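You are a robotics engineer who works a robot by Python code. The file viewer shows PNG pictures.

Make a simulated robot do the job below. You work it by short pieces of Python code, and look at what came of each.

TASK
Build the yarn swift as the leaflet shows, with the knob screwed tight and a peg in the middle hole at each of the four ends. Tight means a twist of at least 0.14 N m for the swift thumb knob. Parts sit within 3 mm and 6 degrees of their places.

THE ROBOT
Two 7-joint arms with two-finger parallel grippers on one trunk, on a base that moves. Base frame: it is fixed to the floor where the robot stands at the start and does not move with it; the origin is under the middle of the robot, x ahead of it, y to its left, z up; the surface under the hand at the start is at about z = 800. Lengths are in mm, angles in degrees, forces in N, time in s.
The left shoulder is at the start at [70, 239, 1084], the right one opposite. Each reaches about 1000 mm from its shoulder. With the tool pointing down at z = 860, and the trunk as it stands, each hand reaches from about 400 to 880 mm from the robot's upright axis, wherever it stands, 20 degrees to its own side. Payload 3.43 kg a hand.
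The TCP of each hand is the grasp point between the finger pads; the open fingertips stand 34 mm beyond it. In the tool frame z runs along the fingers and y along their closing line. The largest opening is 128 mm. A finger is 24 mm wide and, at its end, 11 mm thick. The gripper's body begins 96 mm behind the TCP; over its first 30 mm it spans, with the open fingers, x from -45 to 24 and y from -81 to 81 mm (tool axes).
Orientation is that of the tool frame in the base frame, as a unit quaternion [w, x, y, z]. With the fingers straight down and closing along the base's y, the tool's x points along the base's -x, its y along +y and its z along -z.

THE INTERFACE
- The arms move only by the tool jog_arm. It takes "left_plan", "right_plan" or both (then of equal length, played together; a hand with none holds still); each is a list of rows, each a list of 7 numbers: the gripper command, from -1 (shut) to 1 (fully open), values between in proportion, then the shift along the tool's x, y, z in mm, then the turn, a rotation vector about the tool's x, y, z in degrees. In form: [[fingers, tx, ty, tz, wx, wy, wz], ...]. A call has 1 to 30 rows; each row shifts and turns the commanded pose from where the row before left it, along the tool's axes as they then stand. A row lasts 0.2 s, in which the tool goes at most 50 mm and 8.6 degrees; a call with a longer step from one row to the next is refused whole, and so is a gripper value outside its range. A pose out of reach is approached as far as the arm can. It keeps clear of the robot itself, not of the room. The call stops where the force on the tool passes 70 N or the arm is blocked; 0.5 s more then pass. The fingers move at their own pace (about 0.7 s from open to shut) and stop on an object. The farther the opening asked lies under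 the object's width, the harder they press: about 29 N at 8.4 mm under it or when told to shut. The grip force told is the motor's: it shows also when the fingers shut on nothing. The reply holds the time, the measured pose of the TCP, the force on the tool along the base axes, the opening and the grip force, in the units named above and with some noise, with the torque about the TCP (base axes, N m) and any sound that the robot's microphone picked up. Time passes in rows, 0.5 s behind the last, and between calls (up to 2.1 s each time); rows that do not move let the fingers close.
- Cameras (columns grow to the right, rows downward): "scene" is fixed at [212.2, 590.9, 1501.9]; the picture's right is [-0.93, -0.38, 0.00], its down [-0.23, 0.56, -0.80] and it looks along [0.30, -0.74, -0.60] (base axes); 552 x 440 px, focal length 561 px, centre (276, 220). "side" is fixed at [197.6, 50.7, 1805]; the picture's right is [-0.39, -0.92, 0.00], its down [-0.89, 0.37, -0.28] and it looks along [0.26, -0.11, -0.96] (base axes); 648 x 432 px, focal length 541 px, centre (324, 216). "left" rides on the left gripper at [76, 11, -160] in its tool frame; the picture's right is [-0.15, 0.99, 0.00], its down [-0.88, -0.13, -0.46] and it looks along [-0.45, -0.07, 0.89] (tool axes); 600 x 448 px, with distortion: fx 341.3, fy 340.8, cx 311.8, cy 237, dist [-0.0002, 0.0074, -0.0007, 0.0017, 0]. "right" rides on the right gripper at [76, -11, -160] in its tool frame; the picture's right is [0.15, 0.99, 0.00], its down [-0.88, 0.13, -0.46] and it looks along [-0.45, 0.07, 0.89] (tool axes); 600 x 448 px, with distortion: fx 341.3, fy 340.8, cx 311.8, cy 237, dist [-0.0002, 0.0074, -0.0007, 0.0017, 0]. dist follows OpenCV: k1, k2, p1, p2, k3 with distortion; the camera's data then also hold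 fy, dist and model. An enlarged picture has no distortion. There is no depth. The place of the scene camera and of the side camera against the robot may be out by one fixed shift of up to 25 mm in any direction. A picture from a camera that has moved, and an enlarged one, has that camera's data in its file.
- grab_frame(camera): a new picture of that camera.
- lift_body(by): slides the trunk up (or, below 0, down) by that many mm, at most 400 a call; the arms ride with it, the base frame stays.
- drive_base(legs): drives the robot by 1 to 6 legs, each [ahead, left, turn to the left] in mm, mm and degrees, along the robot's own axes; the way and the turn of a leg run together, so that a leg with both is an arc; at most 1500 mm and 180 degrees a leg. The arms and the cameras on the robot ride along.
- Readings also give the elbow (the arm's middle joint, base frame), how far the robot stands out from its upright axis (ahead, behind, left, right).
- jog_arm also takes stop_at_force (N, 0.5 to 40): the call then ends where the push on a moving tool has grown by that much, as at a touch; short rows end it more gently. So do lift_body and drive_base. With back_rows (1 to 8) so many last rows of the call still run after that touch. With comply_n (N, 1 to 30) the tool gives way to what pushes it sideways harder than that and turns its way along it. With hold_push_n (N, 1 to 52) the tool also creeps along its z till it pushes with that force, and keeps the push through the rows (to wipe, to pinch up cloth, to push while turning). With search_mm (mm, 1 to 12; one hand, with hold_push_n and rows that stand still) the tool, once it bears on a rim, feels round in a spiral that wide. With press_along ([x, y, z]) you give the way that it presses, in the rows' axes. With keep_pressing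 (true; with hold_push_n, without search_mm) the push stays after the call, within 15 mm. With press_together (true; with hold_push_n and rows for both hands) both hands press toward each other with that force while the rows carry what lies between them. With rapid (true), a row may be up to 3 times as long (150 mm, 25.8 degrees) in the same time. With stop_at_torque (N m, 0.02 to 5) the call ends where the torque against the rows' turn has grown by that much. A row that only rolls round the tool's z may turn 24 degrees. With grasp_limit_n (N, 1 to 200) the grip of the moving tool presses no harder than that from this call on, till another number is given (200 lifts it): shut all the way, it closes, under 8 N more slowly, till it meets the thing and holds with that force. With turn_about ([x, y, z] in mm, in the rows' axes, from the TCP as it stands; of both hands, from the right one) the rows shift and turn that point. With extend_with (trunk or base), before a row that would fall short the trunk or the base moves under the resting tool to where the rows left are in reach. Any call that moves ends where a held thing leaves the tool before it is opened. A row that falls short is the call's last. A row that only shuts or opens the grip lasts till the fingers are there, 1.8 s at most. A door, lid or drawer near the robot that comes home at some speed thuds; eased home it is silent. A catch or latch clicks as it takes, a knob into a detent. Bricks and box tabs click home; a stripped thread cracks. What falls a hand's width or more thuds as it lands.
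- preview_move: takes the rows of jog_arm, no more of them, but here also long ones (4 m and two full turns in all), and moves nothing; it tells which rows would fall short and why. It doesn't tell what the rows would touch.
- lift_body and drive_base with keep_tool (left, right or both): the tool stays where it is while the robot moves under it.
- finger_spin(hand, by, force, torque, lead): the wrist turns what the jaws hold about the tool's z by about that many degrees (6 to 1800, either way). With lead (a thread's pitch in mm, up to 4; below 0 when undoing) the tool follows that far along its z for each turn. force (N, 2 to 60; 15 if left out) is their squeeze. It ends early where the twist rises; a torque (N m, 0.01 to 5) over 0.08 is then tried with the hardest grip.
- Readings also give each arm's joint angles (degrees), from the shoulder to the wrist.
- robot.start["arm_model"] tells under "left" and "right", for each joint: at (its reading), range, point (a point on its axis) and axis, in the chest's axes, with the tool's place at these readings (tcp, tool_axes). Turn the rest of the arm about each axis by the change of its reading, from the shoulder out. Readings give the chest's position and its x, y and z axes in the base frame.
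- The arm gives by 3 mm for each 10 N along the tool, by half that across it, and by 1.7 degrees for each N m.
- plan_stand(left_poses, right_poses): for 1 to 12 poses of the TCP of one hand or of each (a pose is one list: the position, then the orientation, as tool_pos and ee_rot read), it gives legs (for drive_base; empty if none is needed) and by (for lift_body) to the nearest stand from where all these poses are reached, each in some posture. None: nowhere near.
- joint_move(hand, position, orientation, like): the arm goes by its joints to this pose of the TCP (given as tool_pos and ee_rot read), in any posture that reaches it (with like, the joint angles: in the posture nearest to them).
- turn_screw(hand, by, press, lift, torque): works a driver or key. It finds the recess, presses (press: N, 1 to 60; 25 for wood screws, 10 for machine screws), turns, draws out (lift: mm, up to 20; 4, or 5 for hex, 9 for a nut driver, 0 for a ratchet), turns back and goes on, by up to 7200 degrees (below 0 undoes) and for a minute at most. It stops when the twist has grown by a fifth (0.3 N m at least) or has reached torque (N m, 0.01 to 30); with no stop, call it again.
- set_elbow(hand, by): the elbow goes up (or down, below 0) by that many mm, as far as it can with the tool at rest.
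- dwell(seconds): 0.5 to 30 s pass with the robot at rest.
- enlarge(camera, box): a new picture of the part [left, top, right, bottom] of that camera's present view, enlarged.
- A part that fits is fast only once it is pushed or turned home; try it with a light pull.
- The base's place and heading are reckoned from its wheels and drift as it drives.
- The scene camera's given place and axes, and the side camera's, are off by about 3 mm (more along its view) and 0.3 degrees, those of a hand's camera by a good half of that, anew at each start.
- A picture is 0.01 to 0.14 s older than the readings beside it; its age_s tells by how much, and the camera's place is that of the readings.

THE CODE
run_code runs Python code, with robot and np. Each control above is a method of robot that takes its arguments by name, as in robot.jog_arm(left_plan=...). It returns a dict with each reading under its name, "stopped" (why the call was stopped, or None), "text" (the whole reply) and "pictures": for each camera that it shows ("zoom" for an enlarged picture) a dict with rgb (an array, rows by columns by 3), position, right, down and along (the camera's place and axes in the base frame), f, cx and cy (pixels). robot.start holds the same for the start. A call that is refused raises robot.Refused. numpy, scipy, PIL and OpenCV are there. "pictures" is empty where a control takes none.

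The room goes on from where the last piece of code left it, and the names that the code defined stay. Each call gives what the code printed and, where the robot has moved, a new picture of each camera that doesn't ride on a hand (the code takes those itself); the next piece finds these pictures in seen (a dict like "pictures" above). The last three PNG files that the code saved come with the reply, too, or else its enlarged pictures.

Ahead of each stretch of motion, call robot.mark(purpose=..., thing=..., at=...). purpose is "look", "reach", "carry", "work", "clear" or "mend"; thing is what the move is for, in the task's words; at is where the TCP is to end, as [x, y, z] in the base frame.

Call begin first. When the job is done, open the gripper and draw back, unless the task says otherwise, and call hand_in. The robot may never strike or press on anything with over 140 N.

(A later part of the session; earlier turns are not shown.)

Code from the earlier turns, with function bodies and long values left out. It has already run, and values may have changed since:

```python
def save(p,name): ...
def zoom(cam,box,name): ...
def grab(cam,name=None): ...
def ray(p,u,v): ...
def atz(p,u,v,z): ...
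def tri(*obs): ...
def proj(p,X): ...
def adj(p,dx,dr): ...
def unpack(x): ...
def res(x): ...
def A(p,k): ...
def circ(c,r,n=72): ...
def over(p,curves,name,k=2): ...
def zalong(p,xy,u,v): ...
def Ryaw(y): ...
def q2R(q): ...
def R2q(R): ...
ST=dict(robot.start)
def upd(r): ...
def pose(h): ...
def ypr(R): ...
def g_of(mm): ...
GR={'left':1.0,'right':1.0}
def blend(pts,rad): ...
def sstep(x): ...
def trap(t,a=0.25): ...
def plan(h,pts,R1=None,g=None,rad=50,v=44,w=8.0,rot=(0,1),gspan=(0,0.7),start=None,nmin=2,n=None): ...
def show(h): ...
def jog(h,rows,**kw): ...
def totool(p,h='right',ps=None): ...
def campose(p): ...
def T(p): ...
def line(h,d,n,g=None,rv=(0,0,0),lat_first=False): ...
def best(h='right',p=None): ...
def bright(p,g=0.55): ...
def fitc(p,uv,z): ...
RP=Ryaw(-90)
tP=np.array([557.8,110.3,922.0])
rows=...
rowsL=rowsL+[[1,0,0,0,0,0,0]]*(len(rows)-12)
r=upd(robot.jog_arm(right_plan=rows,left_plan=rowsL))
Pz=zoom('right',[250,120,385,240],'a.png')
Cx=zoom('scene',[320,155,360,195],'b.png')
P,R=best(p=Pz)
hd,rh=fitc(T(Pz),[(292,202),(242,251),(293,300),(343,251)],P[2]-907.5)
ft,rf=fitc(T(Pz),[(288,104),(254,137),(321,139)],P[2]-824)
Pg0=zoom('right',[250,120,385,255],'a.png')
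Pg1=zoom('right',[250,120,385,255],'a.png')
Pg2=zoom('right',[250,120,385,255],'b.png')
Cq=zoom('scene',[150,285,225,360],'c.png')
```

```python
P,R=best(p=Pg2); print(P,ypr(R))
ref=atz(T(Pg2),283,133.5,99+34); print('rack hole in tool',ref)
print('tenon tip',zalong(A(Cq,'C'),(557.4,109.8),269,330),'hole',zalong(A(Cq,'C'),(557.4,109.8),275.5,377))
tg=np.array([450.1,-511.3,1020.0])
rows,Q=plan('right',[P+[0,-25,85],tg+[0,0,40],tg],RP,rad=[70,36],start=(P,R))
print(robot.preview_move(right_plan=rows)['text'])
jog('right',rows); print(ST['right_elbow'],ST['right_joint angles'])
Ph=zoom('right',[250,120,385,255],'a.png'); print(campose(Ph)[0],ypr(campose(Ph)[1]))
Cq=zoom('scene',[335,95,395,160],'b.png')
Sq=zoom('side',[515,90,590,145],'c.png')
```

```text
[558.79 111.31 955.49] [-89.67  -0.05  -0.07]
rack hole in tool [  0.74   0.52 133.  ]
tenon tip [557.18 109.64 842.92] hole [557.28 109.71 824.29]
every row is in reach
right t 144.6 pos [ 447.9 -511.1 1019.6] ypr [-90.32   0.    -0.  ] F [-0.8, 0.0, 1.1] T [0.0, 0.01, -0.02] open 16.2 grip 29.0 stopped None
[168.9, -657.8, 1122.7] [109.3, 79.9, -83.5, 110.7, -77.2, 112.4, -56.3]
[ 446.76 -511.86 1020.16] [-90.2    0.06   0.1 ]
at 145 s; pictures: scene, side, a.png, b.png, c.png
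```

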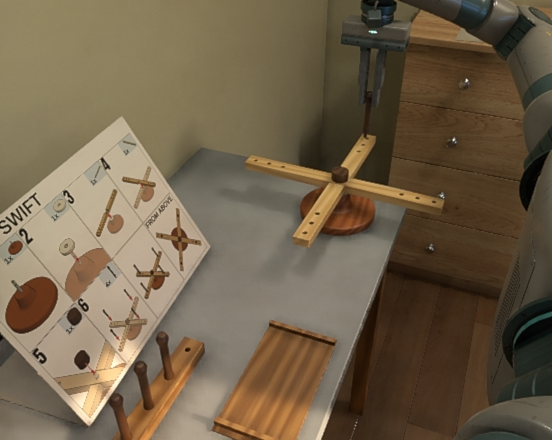

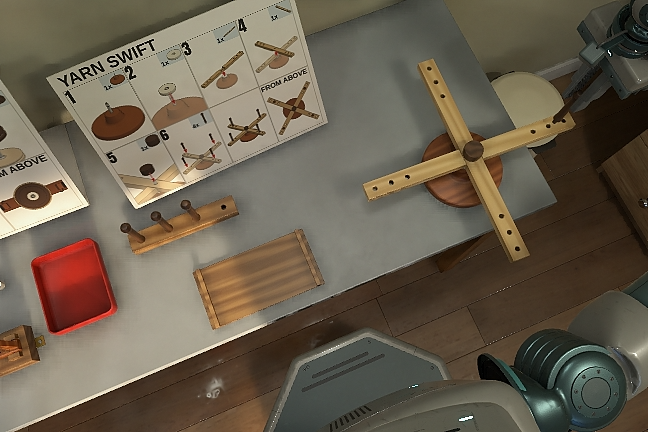

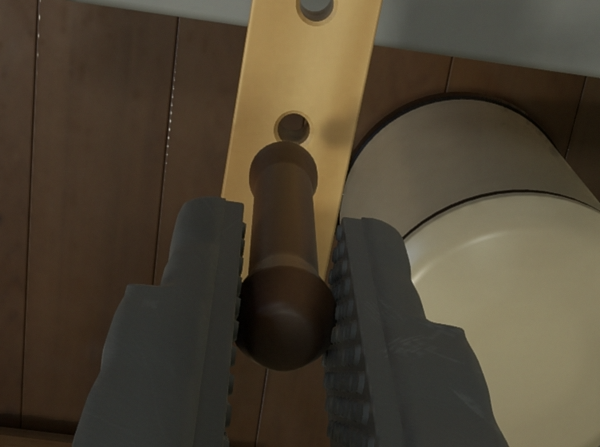

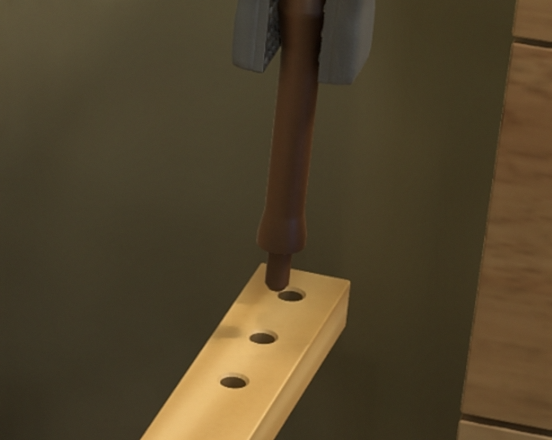

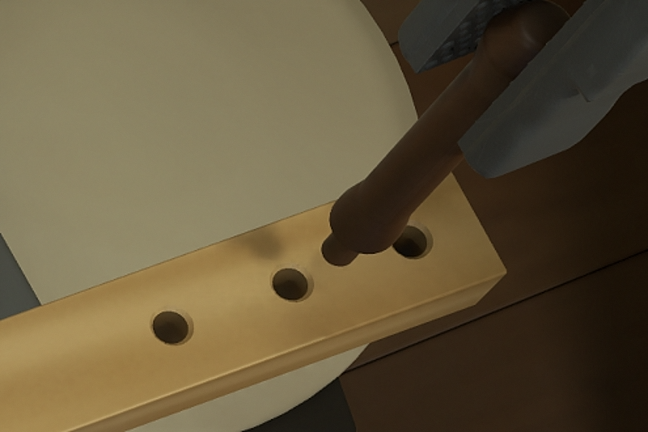

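```python
P,R=best(p=Ph)
h=atz(T(Ph),292.5,128.5,P[2]-886.7); d=h-ref; print(h,d)
tt=tri((A(Sq,'S'),337,252),(A(Cq,'C'),276,286)); hh=tri((A(Sq,'S'),292,284),(A(Cq,'C'),263,337)); print(tt,hh,R.T@(hh[0]-tt[0]))
df=R.T@(hh[0]-tt[0])
def insert(d,depth=34.0,f=2.5):
    rows=[[-1,d[0]*a,d[1]*a,z,0,0,0] for a,z in[(0.3,3),(0.4,4.5),(0.3,4.5),(0,4)]]
    rest=depth-16
    rows+=[[-1,0,0,rest*a,0,0,0] for a in(0.15,0.15,0.15,0.15,0.15,0.15,0.1)]
    return jog('right',[[float(x) for x in r] for r in rows],stop_at_force=f)
if np.linalg.norm((df-d)[:2])<1.3:
    r=insert(0.7*d+0.3*df,depth=33.5)
    Pi=zoom('right',[250,120,385,255],'a.png'); print(campose(Pi)[0])
    Cq2=zoom('scene',[335,95,395,160],'b.png')
    Sq2=zoom('side',[515,90,590,145],'c.png')
```

```text
[  2.36   2.79 133.18] [1.62 2.27 0.18]
(array([ 447.37, -515.66,  904.42]), [0.26, 0.26]) (array([ 449.25, -512.75,  886.32]), [0.17, 0.17]) [ 2.9   1.88 18.1 ]
at 145 s; pictures: none, as the robot has not moved
```

```python
r=insert([1.9,2.2],depth=33.5)
Pi=zoom('right',[250,120,385,255],'a.png'); print(campose(Pi)[0])
Cq2=zoom('scene',[335,95,395,160],'b.png')
Sq2=zoom('side',[515,90,590,145],'c.png')
```

```text
right t 147.4 pos [ 450.2 -509.6  986.7] ypr [-90.32   0.    -0.  ] F [0.1, 1.2, 0.4] T [0.07, 0.01, -0.02] open 16.2 grip 28.4 stopped None
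[ 450.02 -509.83  986.26]
at 147 s; pictures: scene, side, a.png, b.png, c.png
```

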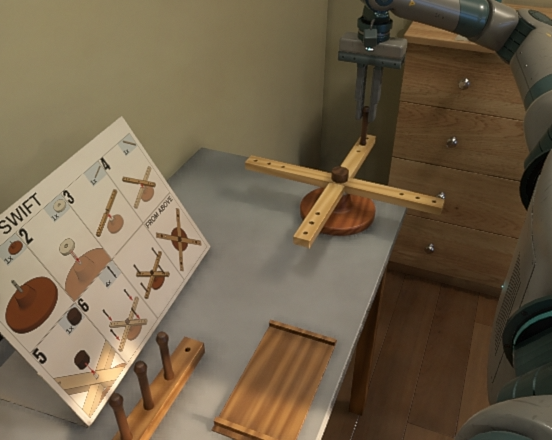

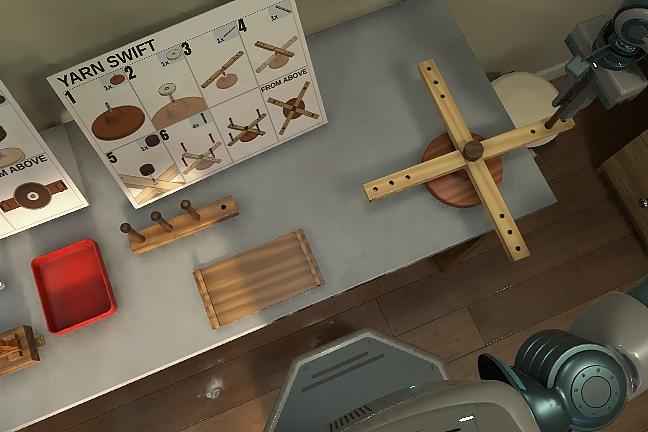

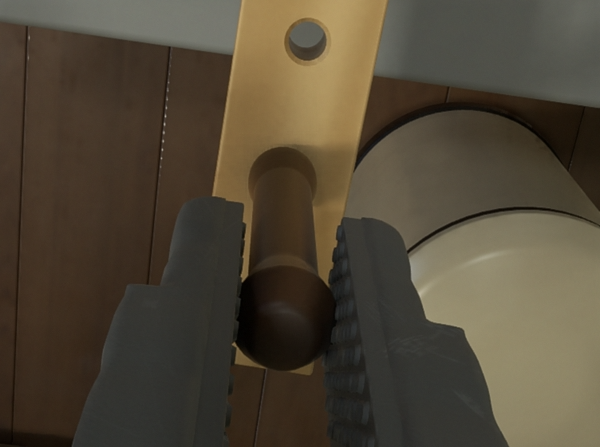

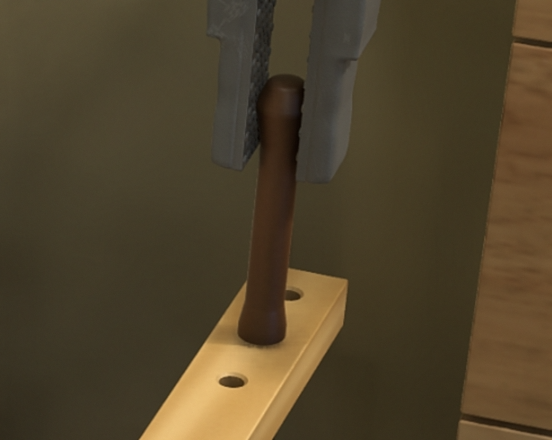

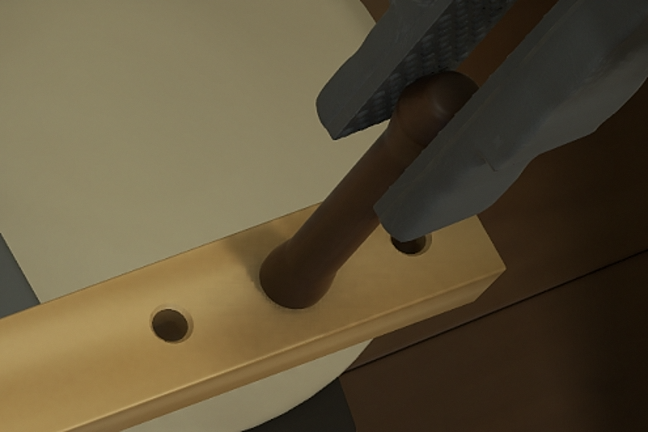

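```python
RC=Ryaw(-90.22)
def seat_release(dz=1.3):
    jog('right',[[-1,0,0,dz,0,0,0],[-1,0,0,0,0,0,0],[g_of(40),0,0,0,0,0,0]])
def to_peg(P,tP):
    rows,Q=plan('right',[P+[0,0,72],tP+[0,-50,100],tP+[0,0,45]],RC,rad=[28,45],start=(P,RC))
    robot.mark(purpose='reach',thing='peg',at=tP.tolist())
    jog('right',rows); print(ST['right_elbow'])
seat_release()
P,R=best(); print(P)
tP=np.array([558.3,166.6,922.0])
to_peg(P,tP)
Pz=zoom('right',[250,120,385,240],'a.png'); print(campose(Pz)[0],ypr(campose(Pz)[1]))
Cq2=zoom('scene',[335,95,395,160],'b.png')
```

```text
right t 148.2 pos [ 450.6 -509.4  985.2] ypr [-90.32   0.08  -0.08] F [-0.2, -1.1, -0.4] T [0.0, 0.01, -0.01] open 40.2 grip 0.3 stopped None
[ 450.7  -509.34  985.11]
right t 154.2 pos [557.3 166.9 968. ] ypr [-90.32   0.08  -0.08] F [0.0, -1.0, 0.2] T [-0.01, 0.01, 0.0] open 40.2 grip 0.1 stopped None
[478.1, -166.6, 1193.7]
[557.73 167.01 966.37] [-90.09   0.09   0.01]
at 154 s; pictures: scene, side, a.png, b.png
```

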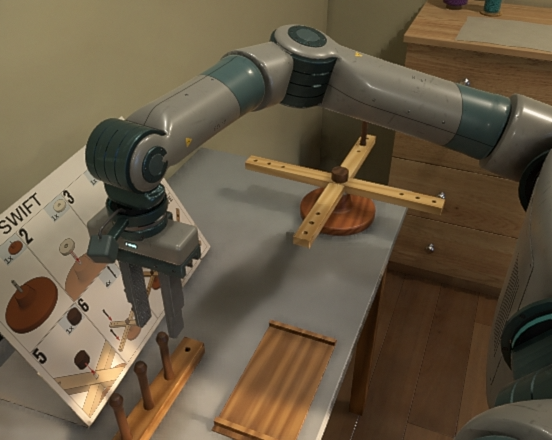

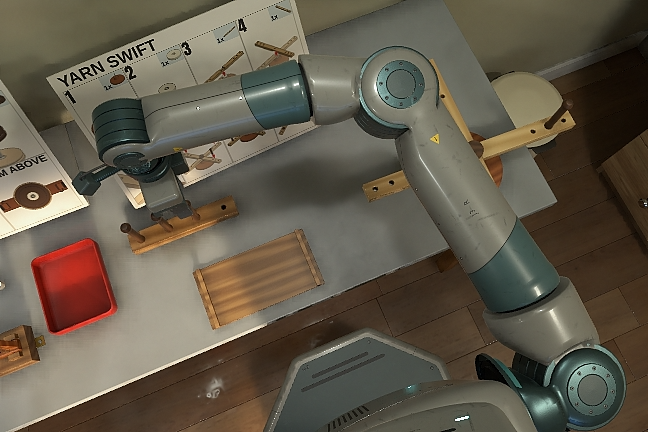

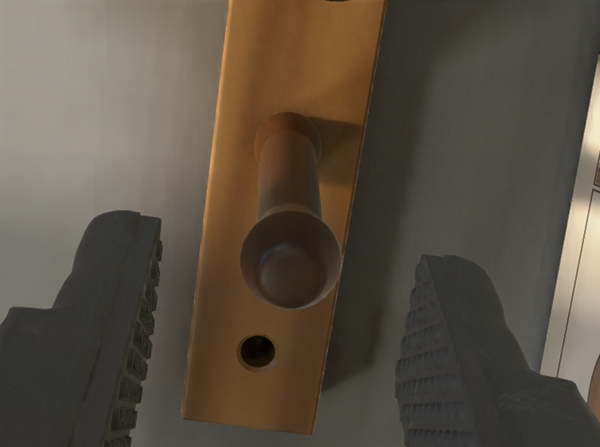

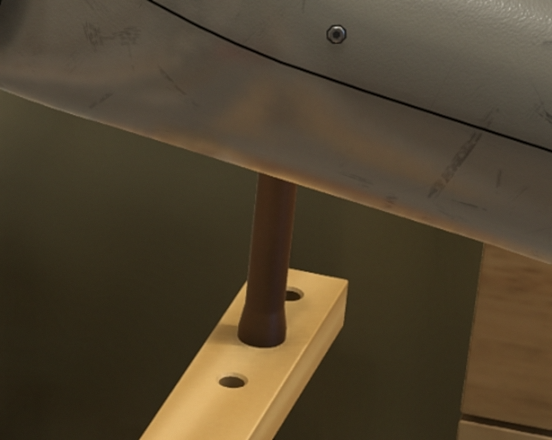

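```python
def grip_peg(uv):
    global Pg0,Pg1
    P,R=best(p=Pz)
    hd,rh=fitc(T(Pz),uv,P[2]-907.5); print(hd,rh)
    jog('right',line('right',[hd[0]-0.6,hd[1]-0.45,P[2]-922],3,lat_first=True))
    Pg0=zoom('right',[250,120,385,255],'a.png')
    c=Pg0['rgb'][295:335,265:305].reshape(-1,3).mean(0); print('head colour',c)
    if c[0]>1.25*c[2]:
        jog('right',[[-1,0,0,0,0,0,0]])
        Pg1=zoom('right',[250,120,385,255],'b.png')
grip_peg([(290,209),(240,259),(291,308),(340,258)])
P,R=best(p=Pg1); print(P,ypr(R))
tg=np.array([295.5,-345.0,1020.0])
rows,Q=plan('right',[P+[0,0,110],tg+[0,0,38],tg],RC,rad=[75,34],start=(P,RC))
print(Q[:5])
print(len(rows),robot.preview_move(right_plan=rows+[[-1,0,0,36,0,0,0]])['text'])
```

```text
[ 0.02  2.21 59.68] 9.266120718123176
right t 155.3 pos [558.8 168.5 923.1] ypr [-90.32   0.16  -0.16] F [0.0, -0.2, 0.1] T [0.02, 0.0, 0.01] open 40.2 grip 0.2 stopped None
head colour [41.43 31.59 23.21]
right t 155.9 pos [557.7 167.7 922.1] ypr [-90.32   0.16  -0.16] F [0.0, -0.9, -0.7] T [-0.02, 0.01, -0.01] open 16.3 grip 28.7 stopped None
[558.21 166.84 922.01] [-90.23   0.15  -0.06]
[[558.21 166.84 922.01]
 [558.21 166.84 926.1 ]
 [558.21 166.84 938.39]
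 [558.18 166.77 958.86]
 [555.52 161.59 986.71]]
21 right hand would fall short: row 20, 22 (row 20: joint 4 at its end (1 is at the shoulder); short by 10.0 mm and 0.0 degrees; the last pose is in reach with the trunk moved by -50.0 mm; with extend_with the robot looks for a place from which the rows are in reach)
at 156 s; pictures: scene, side, a.png, b.png
```

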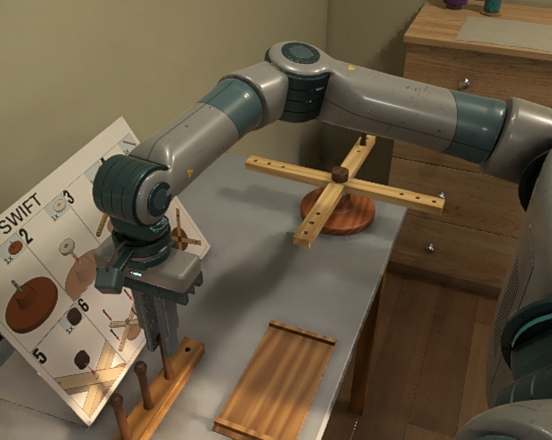

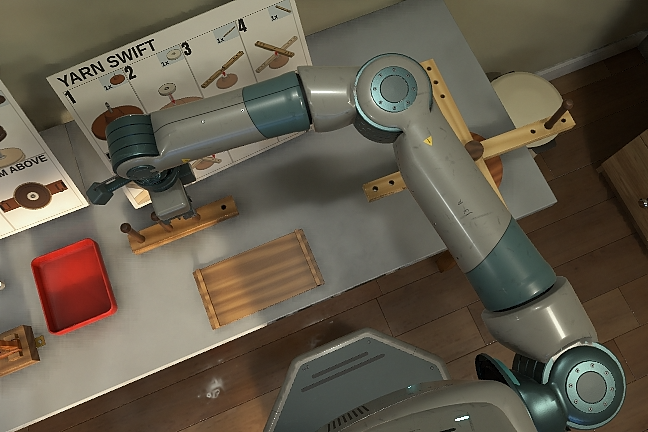

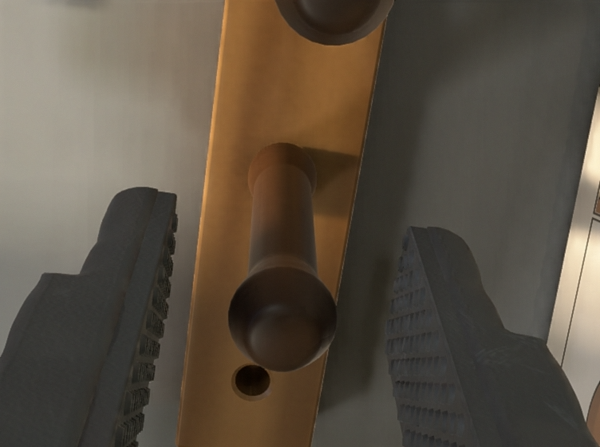

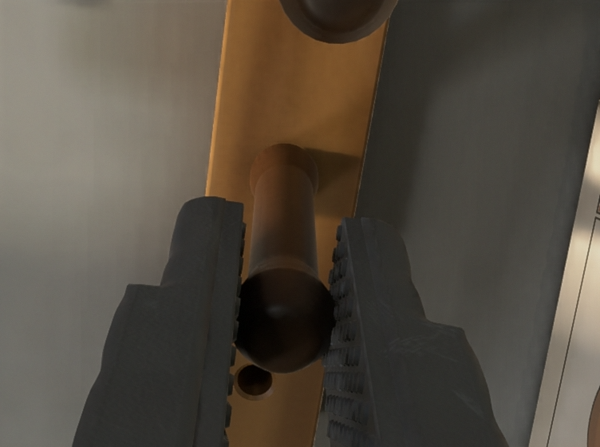

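```python
def carry(tg,top=38):
    global Ph
    P,R=best(p=Pg1)
    rows,Q=plan('right',[P+[0,0,110],tg+[0,0,top],tg] if top else [P+[0,0,110],tg],RC,rad=[75,34],start=(P,RC))
    t=robot.preview_move(right_plan=rows+([[-1,0,0,36,0,0,0]] if top else []))['text']; print(t)
    if 'every row' in t:
        robot.mark(purpose='carry',thing='peg',at=[tg[0],tg[1],985])
        jog('right',rows); print(ST['right_elbow'],ST['right_joint angles'])
        Ph=zoom('right',[250,120,385,255],'a.png'); print(campose(Ph)[0],ypr(campose(Ph)[1]))
carry(np.array([615.4,-356.0,1020.0]))
Cq=zoom('scene',[235,105,305,180],'b.png')
Sq=zoom('side',[400,45,490,105],'c.png')
```

```text
every row is in reach
right t 160.4 pos [ 617.  -356.4 1021.2] ypr [-90.16   0.24  -0.08] F [-0.5, -0.9, -0.2] T [-0.04, 0.01, 0.01] open 16.3 grip 29.2 stopped None
[348.5, -552.6, 1186.7] [111.1, 51.0, -94.8, 92.1, -76.4, 101.1, -48.0]
[ 616.87 -356.27 1020.08] [-90.14   0.19  -0.02]
at 160 s; pictures: scene, side, a.png, b.png, c.png
```

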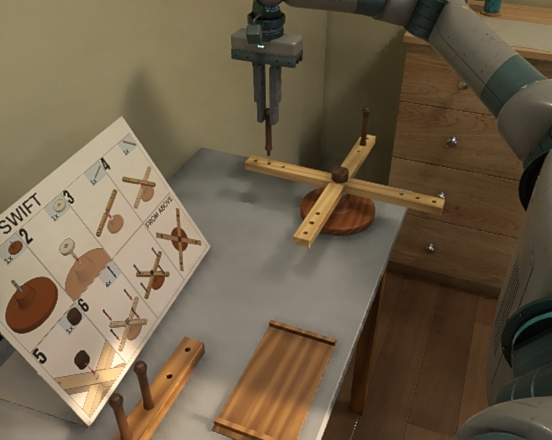

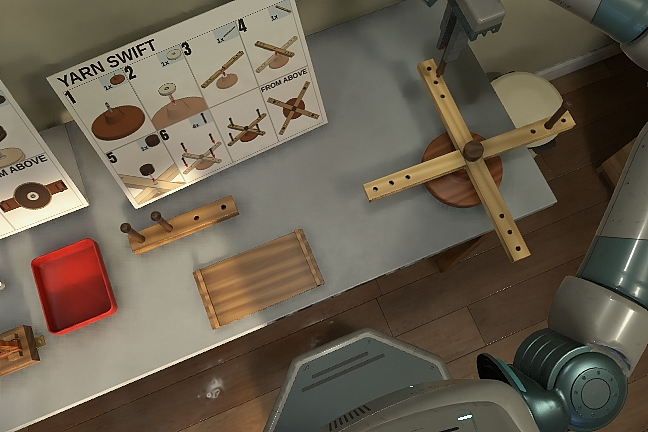

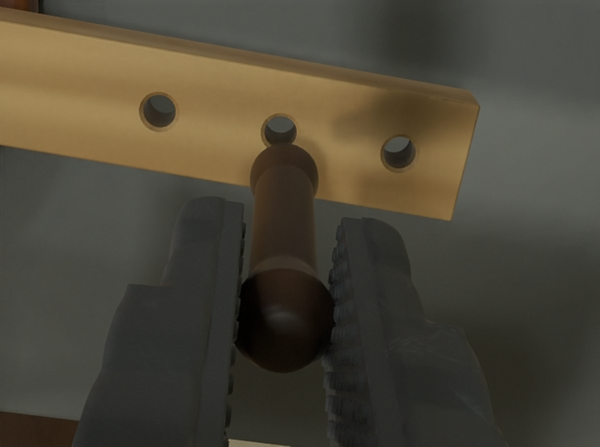

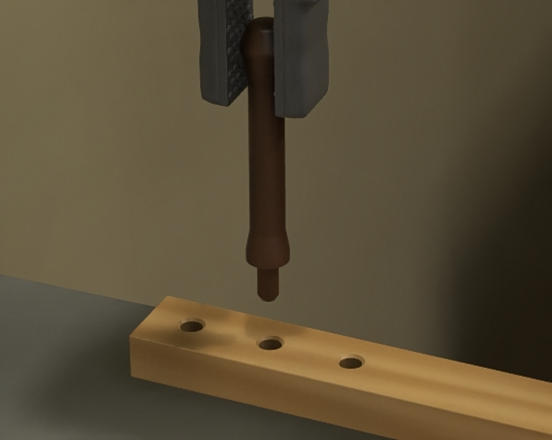

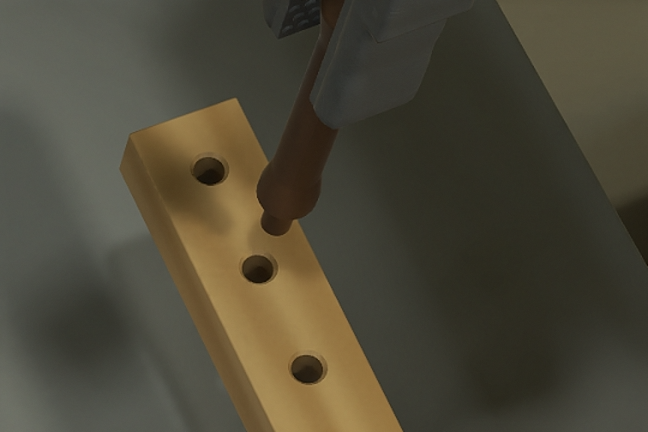

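```python
def offs(hole,foot):
    P,R=best(p=Ph); z=P[2]-886.7
    d=atz(T(Ph),*hole,z)-atz(T(Ph),foot[0],foot[1]-8,133.0); print(d,z-99); return d,z-99
d,dep=offs((279,132.3),(284,143))
r=insert(d,depth=dep+0.3)
Pi=zoom('right',[250,120,385,255],'a.png'); print(campose(Pi)[0])
Cq2=zoom('scene',[235,105,305,180],'b.png')
```

```text
[ 0.27 -1.37  0.94] 34.94242918626196
right t 163.6 pos [ 615.3 -356.2  985.6] ypr [-90.16   0.08  -0.08] F [0.2, 0.7, 0.3] T [-0.05, -0.01, -0.01] open 16.3 grip 29.1 stopped None
[ 615.31 -356.59  984.9 ]
at 164 s; pictures: scene, side, a.png, b.png
```

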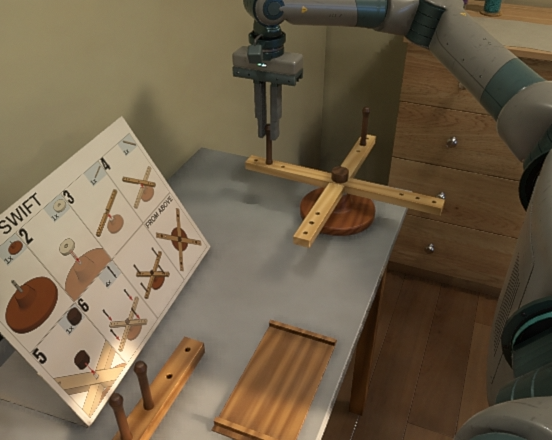

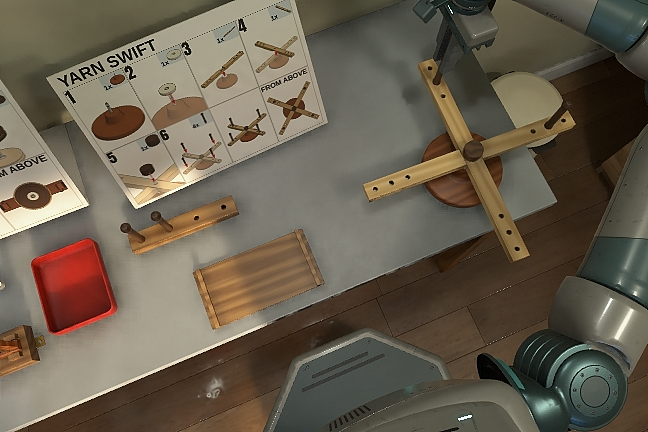

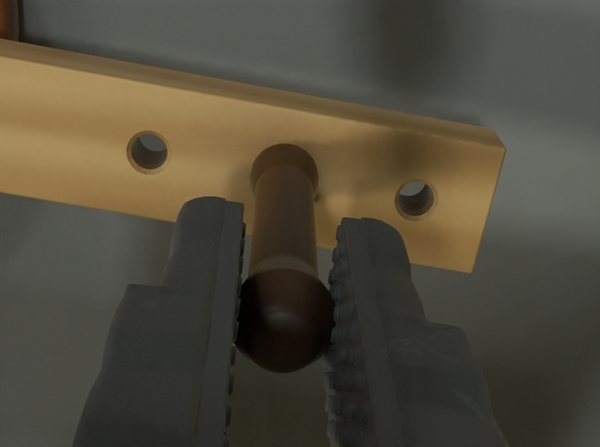

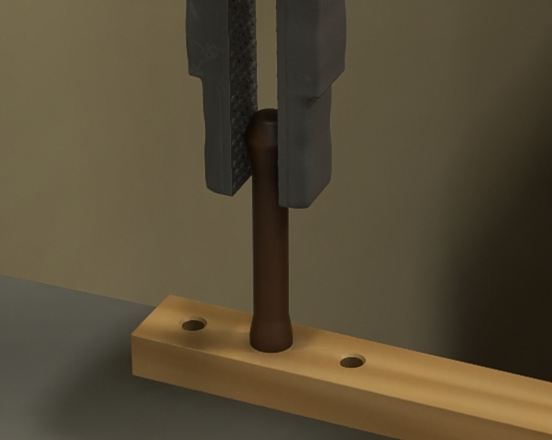

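```python
P,R=best(p=Pi)
robot.mark(purpose='clear',thing='peg',at=(P+[0,0,50]).tolist())
jog('right',[[g_of(40),0,0,0,0,0,0]])
tP=np.array([559.3,221.6,922.0])
to_peg(P,tP)
Pz=zoom('right',[250,120,385,240],'a.png'); print(campose(Pz)[0],ypr(campose(Pz)[1]))
Cq2=zoom('scene',[235,95,455,260],'b.png')
```

```text
right t 164.2 pos [ 615.2 -356.3  985.7] ypr [-90.16  -0.16  -0.  ] F [1.0, 0.1, -0.4] T [0.03, -0.02, -0.03] open 40.4 grip 0.3 stopped None
right t 169.0 pos [557.2 222.5 967.3] ypr [-90.16  -0.08  -0.08] F [0.7, 0.0, 0.3] T [0.0, 0.01, -0.03] open 40.4 grip 0.0 stopped None
[460.2, -105.1, 1199.7]
[557.37 221.1  966.45] [-90.23  -0.1    0.05]
at 169 s; pictures: scene, side, a.png, b.png
```

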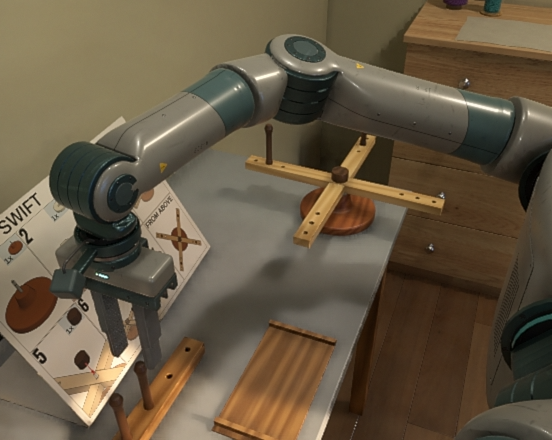

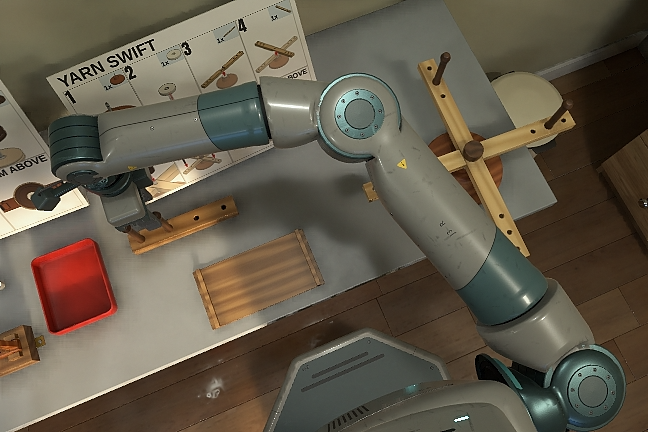

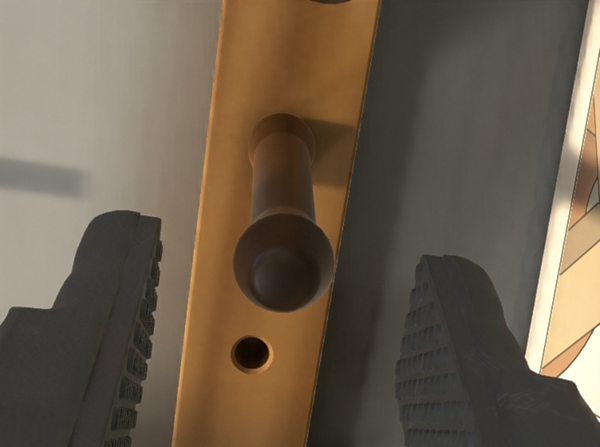

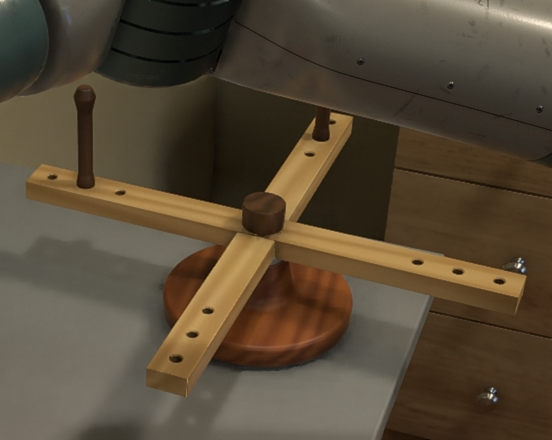

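```python
hn=atz(A(Cq2,'C'),192.5,334,886.8); print(hn)
grip_peg([(283,213),(233,262),(284,312),(334,262)])
if 15<ST['right_opening']<19:
    carry(np.array([hn[0]+0.3,-190.6,1020.0]))
Cq=zoom('scene',[280,165,350,245],'c.png')
```

```text
[ 459.89 -192.7   886.8 ]
[-0.8   1.13 59.37] 9.31888242856694
right t 170.1 pos [559.3 221.4 922.8] ypr [-90.16  -0.08  -0.08] F [0.6, -0.4, 0.1] T [-0.01, -0.01, -0.01] open 40.4 grip 0.0 stopped None
head colour [34.76 26.15 18.33]
right t 170.9 pos [558.9 221.7 923. ] ypr [-90.16   0.08  -0.24] F [-0.2, 0.5, 0.0] T [-0.01, -0.03, 0.04] open 16.2 grip 29.0 stopped None
every row is in reach
right t 174.6 pos [ 460.2 -193.1 1020.9] ypr [-90.16   0.08  -0.24] F [0.4, 0.4, 0.3] T [0.02, -0.02, 0.01] open 16.2 grip 28.6 stopped None
[369.5, -517.1, 1215.4] [113.6, 44.6, -89.1, 123.8, -66.6, 95.1, -9.5]
[ 459.87 -193.69 1020.27] [-90.21  -0.02  -0.13]
at 175 s; pictures: scene, side, b.png, a.png, c.png
```

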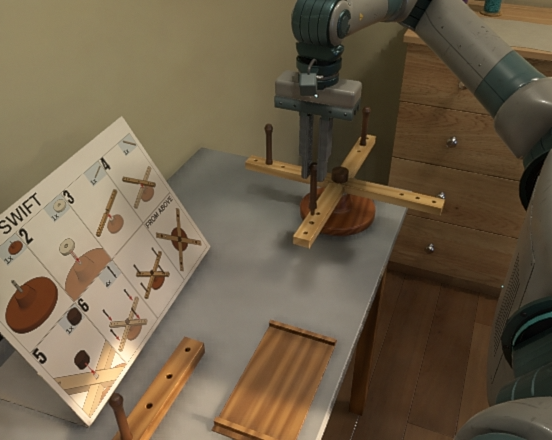

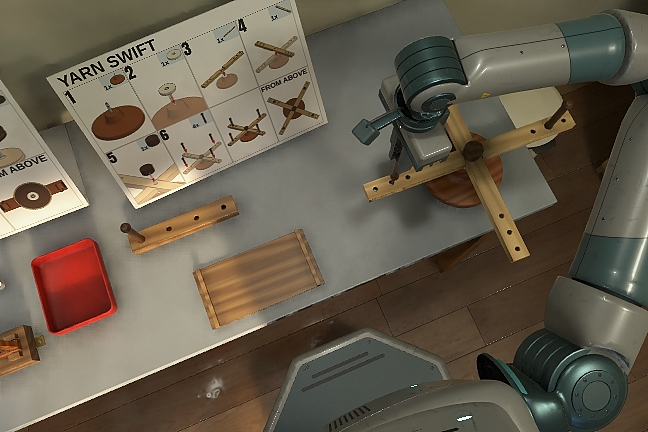

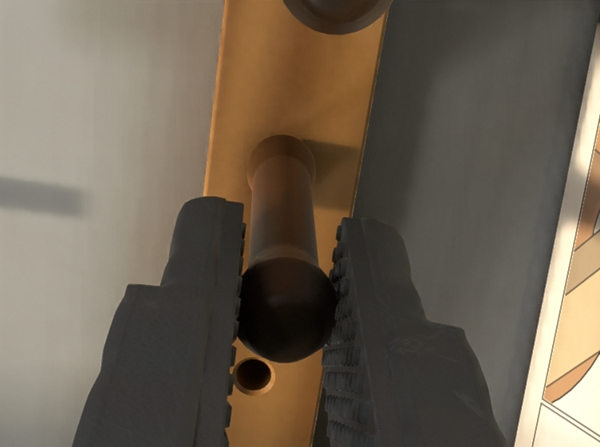

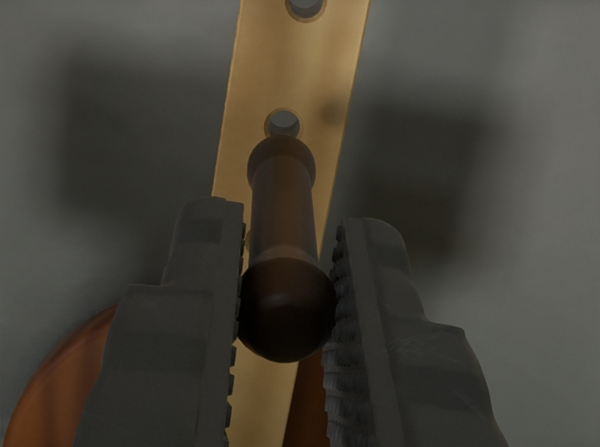

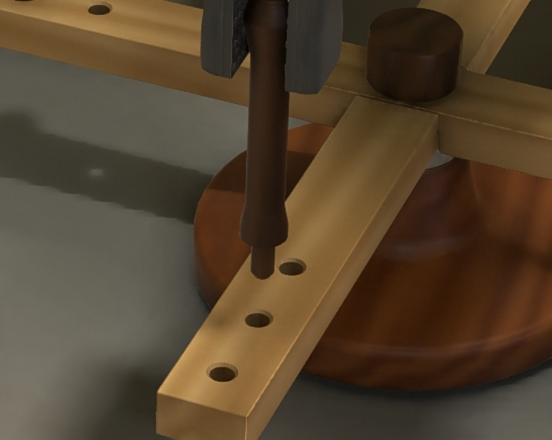

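```python
d,dep=offs((282,125),(281.5,135))
r=insert(d,depth=dep+0.3)
Pi=zoom('right',[250,120,385,255],'a.png'); print(campose(Pi)[0])
Cq2=zoom('scene',[280,165,350,245],'b.png')
```

```text
[0.32 0.09 0.89] 34.88578773612903
right t 177.2 pos [ 460.7 -192.4  984.8] ypr [-90.16   0.08  -0.08] F [0.0, 0.2, -0.1] T [-0.03, 0.04, 0.01] open 16.2 grip 29.3 stopped None
[ 461.6  -192.44  983.26]
at 177 s; pictures: scene, side, a.png, b.png
```

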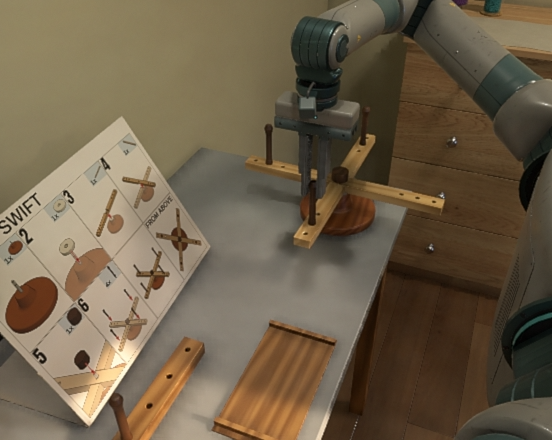

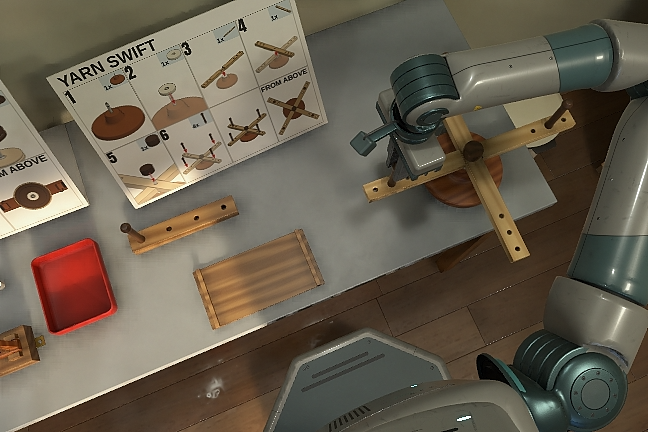

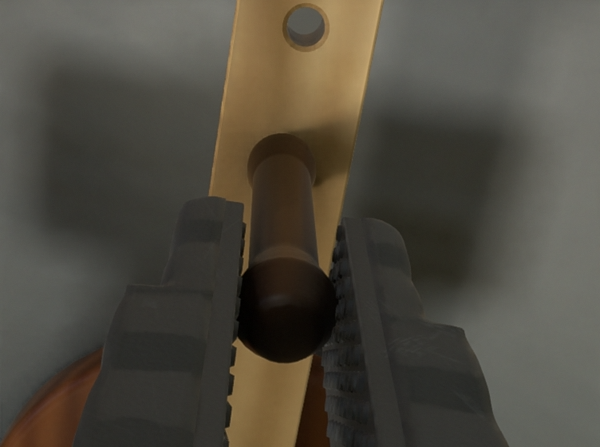

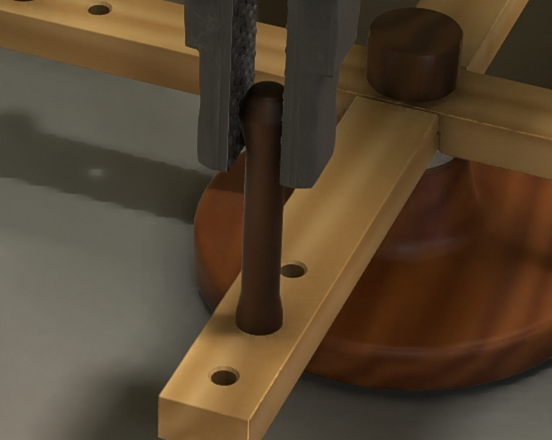

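```python
P,R=best(p=Pi)
tP=np.array([559.0,275.5,922.0])
rows,Q=plan('right',[P+[0,0,72],tP+[0,-50,100],tP+[0,0,45]],RC,rad=[28,45],start=(P,RC))
t=robot.preview_move(right_plan=rows+[[-1,0,0,45,0,0,0]])['text']; print(t)
if 'every row' in t:
    robot.mark(purpose='clear',thing='peg',at=(P+[0,0,50]).tolist())
    jog('right',[[g_of(40),0,0,0,0,0,0]])
    to_peg(P,tP)
    Pz=zoom('right',[250,120,385,240],'a.png'); print(campose(Pz)[0],ypr(campose(Pz)[1]))
    Cq2=zoom('scene',[235,95,455,260],'b.png')
```

```text
every row is in reach
right t 177.7 pos [ 460.2 -193.5  984.9] ypr [-90.16   0.08  -0.24] F [-0.3, 0.2, 0.6] T [0.0, -0.01, 0.0] open 40.2 grip 0.2 stopped None
right t 181.6 pos [558.4 276.8 966.6] ypr [-90.16   0.16  -0.16] F [-0.7, 0.6, 0.3] T [-0.04, 0.01, -0.02] open 40.2 grip 0.1 stopped None
[437.5, -39.8, 1190.7]
[558.71 277.07 965.09] [-90.13   0.01  -0.14]
at 182 s; pictures: scene, side, a.png, b.png
```

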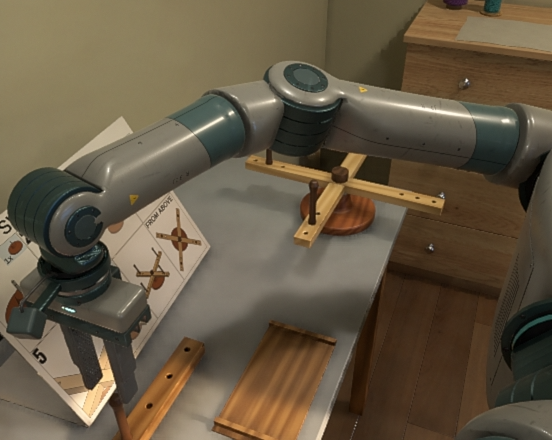

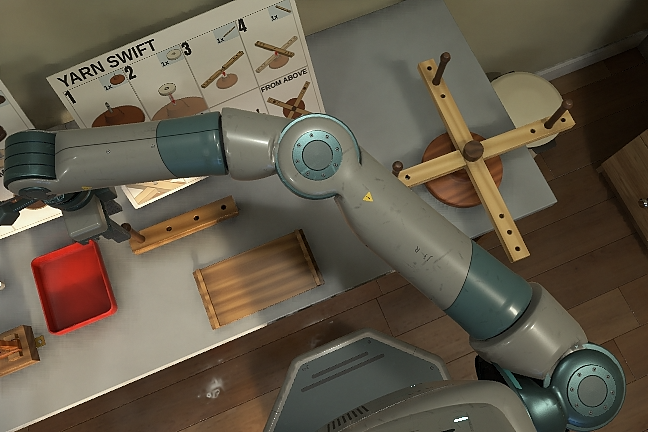

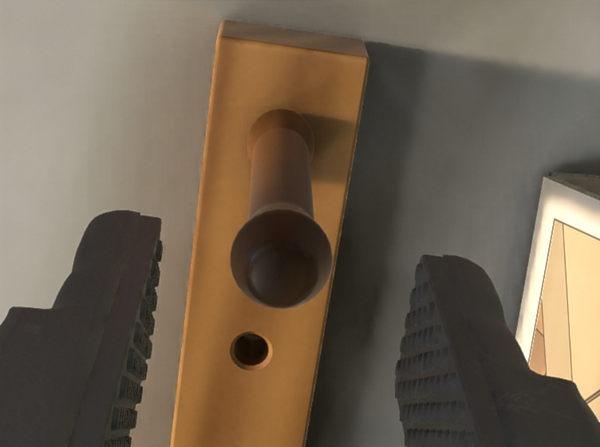

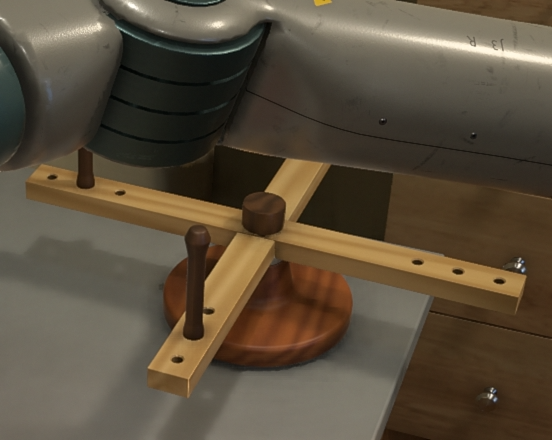

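```python
hr=atz(A(Cq2,'C'),458,271,886.3); print(hr)
grip_peg([(281,209),(231,258),(282,308),(332,258)])
P,R=best(p=Pg1); print(P,ypr(R))
for z in (1085,1100,1120):
    tg=np.array([295.3,-346.0,z])
    rows,Q=plan('right',[P+[0,0,120],tg],RC,rad=80,start=(P,RC))
    print(z,len(rows),robot.preview_move(right_plan=rows+[[-1,0,0,18,0,0,0]]*2+[[-1,0,-4,3,0,0,0],[-1,0,4,-30,0,0,0],[-1,0,0,-30,0,0,0]])['text'])
```

```text
[ 294.95 -347.41  886.3 ]
[ 0.26  0.6  58.35] 9.25385091063543
right t 182.8 pos [558.5 275.8 922.6] ypr [-90.16   0.08  -0.24] F [-0.2, -0.7, 0.4] T [0.0, -0.02, 0.01] open 40.2 grip 0.0 stopped None
head colour [29.47 21.38 14.53]
right t 183.5 pos [558.6 276.1 922.5] ypr [-90.16   0.08  -0.24] F [0.2, 0.3, 0.7] T [0.03, 0.01, 0.01] open 15.8 grip 29.2 stopped None
[558.53 276.34 921.72] [-90.16   0.03  -0.14]
1085 24 every row is in reach
1100 24 every row is in reach
1120 24 every row is in reach
at 183 s; pictures: scene, side, a.png, b.png
```

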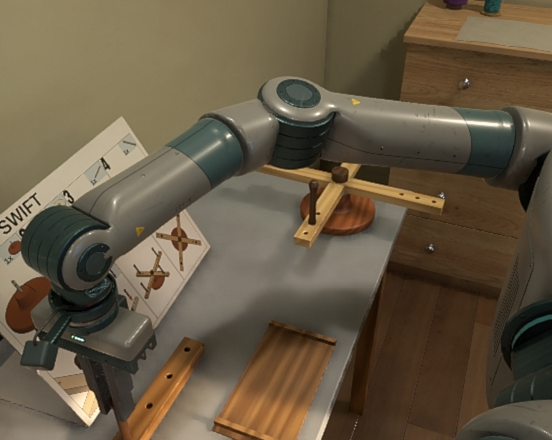

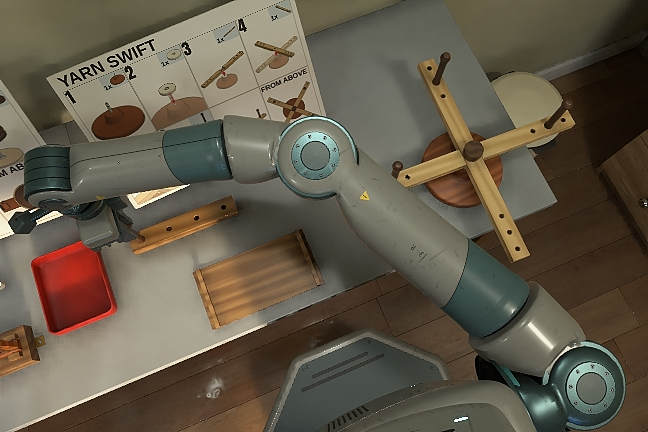

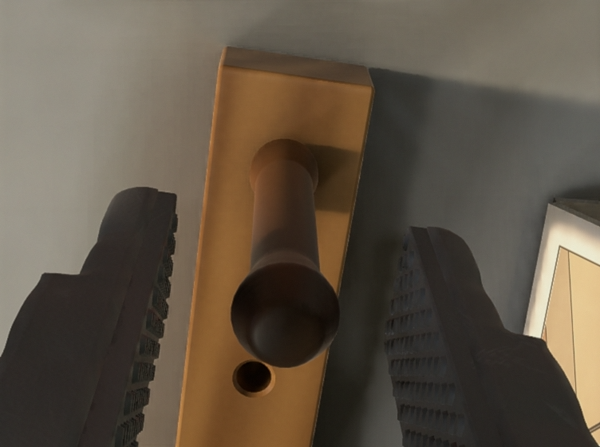

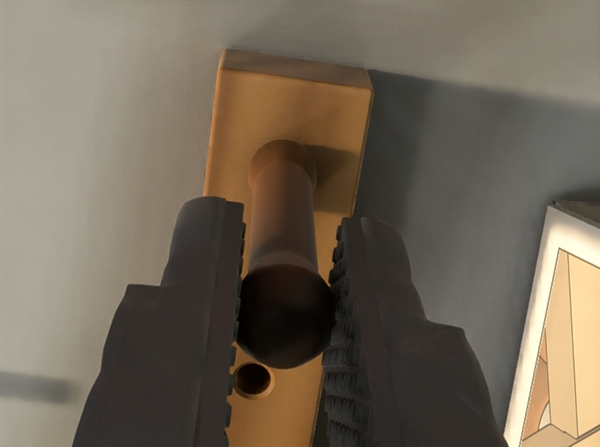

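```python
tg=np.array([295.3,-346.0,1100.5])
rows,Q=plan('right',[P+[0,0,120],tg],RC,rad=80,start=(P,RC))
robot.mark(purpose='carry',thing='peg',at=[295.3,-346,985])
jog('right',rows); print(ST['right_elbow'],ST['right_joint angles'],ST['trunk travel left (down, up)'])
if ST['stopped'] is None and abs(ST['right_tool_pos'][2]-1100.5)<5:
    r=upd(robot.lift_body(by=-80)); show('right'); print(ST['right_elbow'],ST['right_joint angles'],ST['trunk travel left (down, up)'])
Ph=zoom('right',[250,120,385,255],'a.png'); print(campose(Ph)[0],ypr(campose(Ph)[1]))
Cq=zoom('scene',[385,140,455,220],'b.png')
Sq=zoom('side',[470,205,560,265],'c.png')
```

```text
right t 189.5 pos [ 295.9 -348.1 1101.2] ypr [-90.16   0.16  -0.16] F [0.4, 1.1, -0.7] T [-0.04, 0.01, -0.04] open 15.8 grip 28.4 stopped None
[201.2, -634.6, 1185.0] [124.5, 71.3, -73.2, 136.6, -43.5, 112.8, -12.9] [-564.0, 376.0]
right t 191.1 pos [ 295.1 -346.7 1021.9] ypr [-90.16   0.08  -0.24] F [0.2, 0.1, -0.7] T [-0.03, 0.02, 0.0] open 15.8 grip 29.1 stopped None
[202.3, -636.1, 1107.8] [125.9, 71.3, -74.6, 136.5, -43.5, 112.5, -13.3] [-484.0, 456.0]
[ 295.23 -346.6  1021.08] [-90.08   0.06   0.01]
at 191 s; pictures: scene, side, a.png, b.png, c.png
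```

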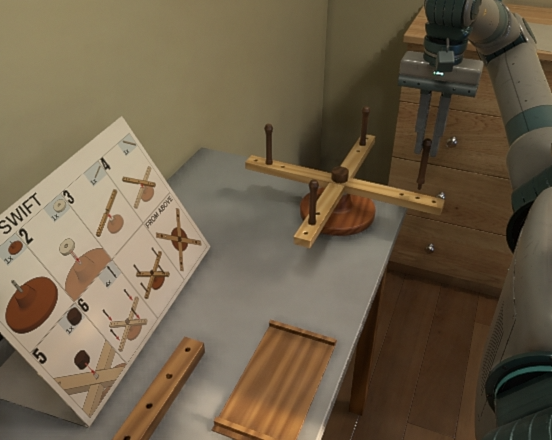

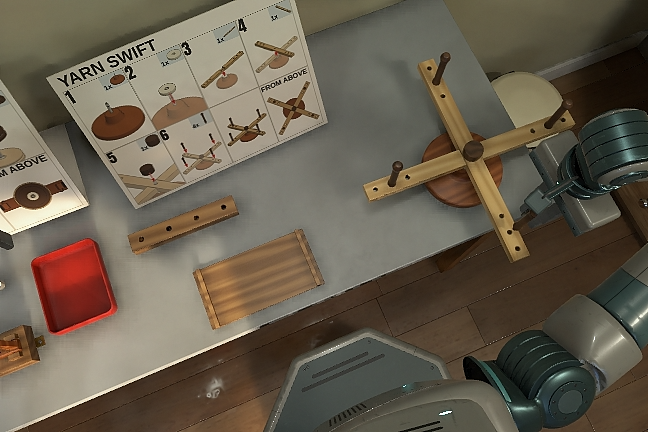

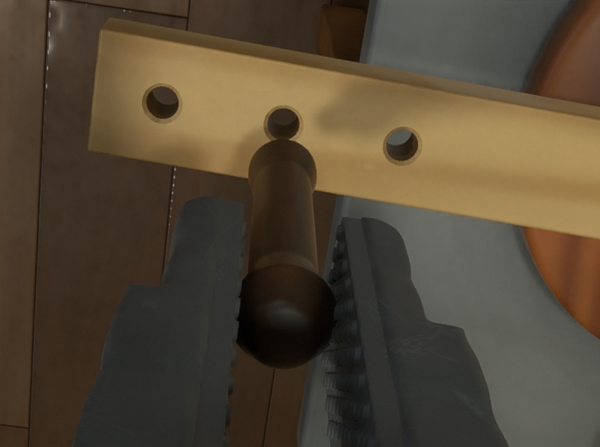

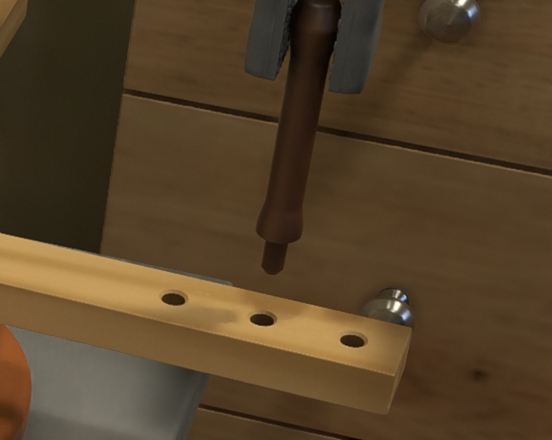

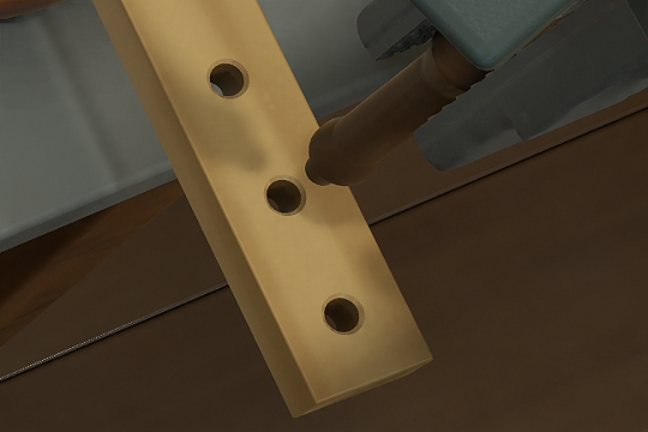

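```python
d,dep=offs((282.5,124),(282.5,139.5))
r=insert(d,depth=dep+0.3)
Pi=zoom('right',[250,120,385,255],'a.png'); print(campose(Pi)[0])
Cq2=zoom('scene',[385,140,455,220],'b.png')
```

```text
[ 1.5  -0.22  1.79] 35.78997229171773
right t 193.7 pos [ 295.3 -345.5  984.6] ypr [-90.16   0.16  -0.16] F [0.0, 0.6, 0.0] T [0.01, 0.0, -0.01] open 15.8 grip 28.9 stopped None
[ 296.32 -344.63  984.28]
at 194 s; pictures: scene, side, a.png, b.png
```

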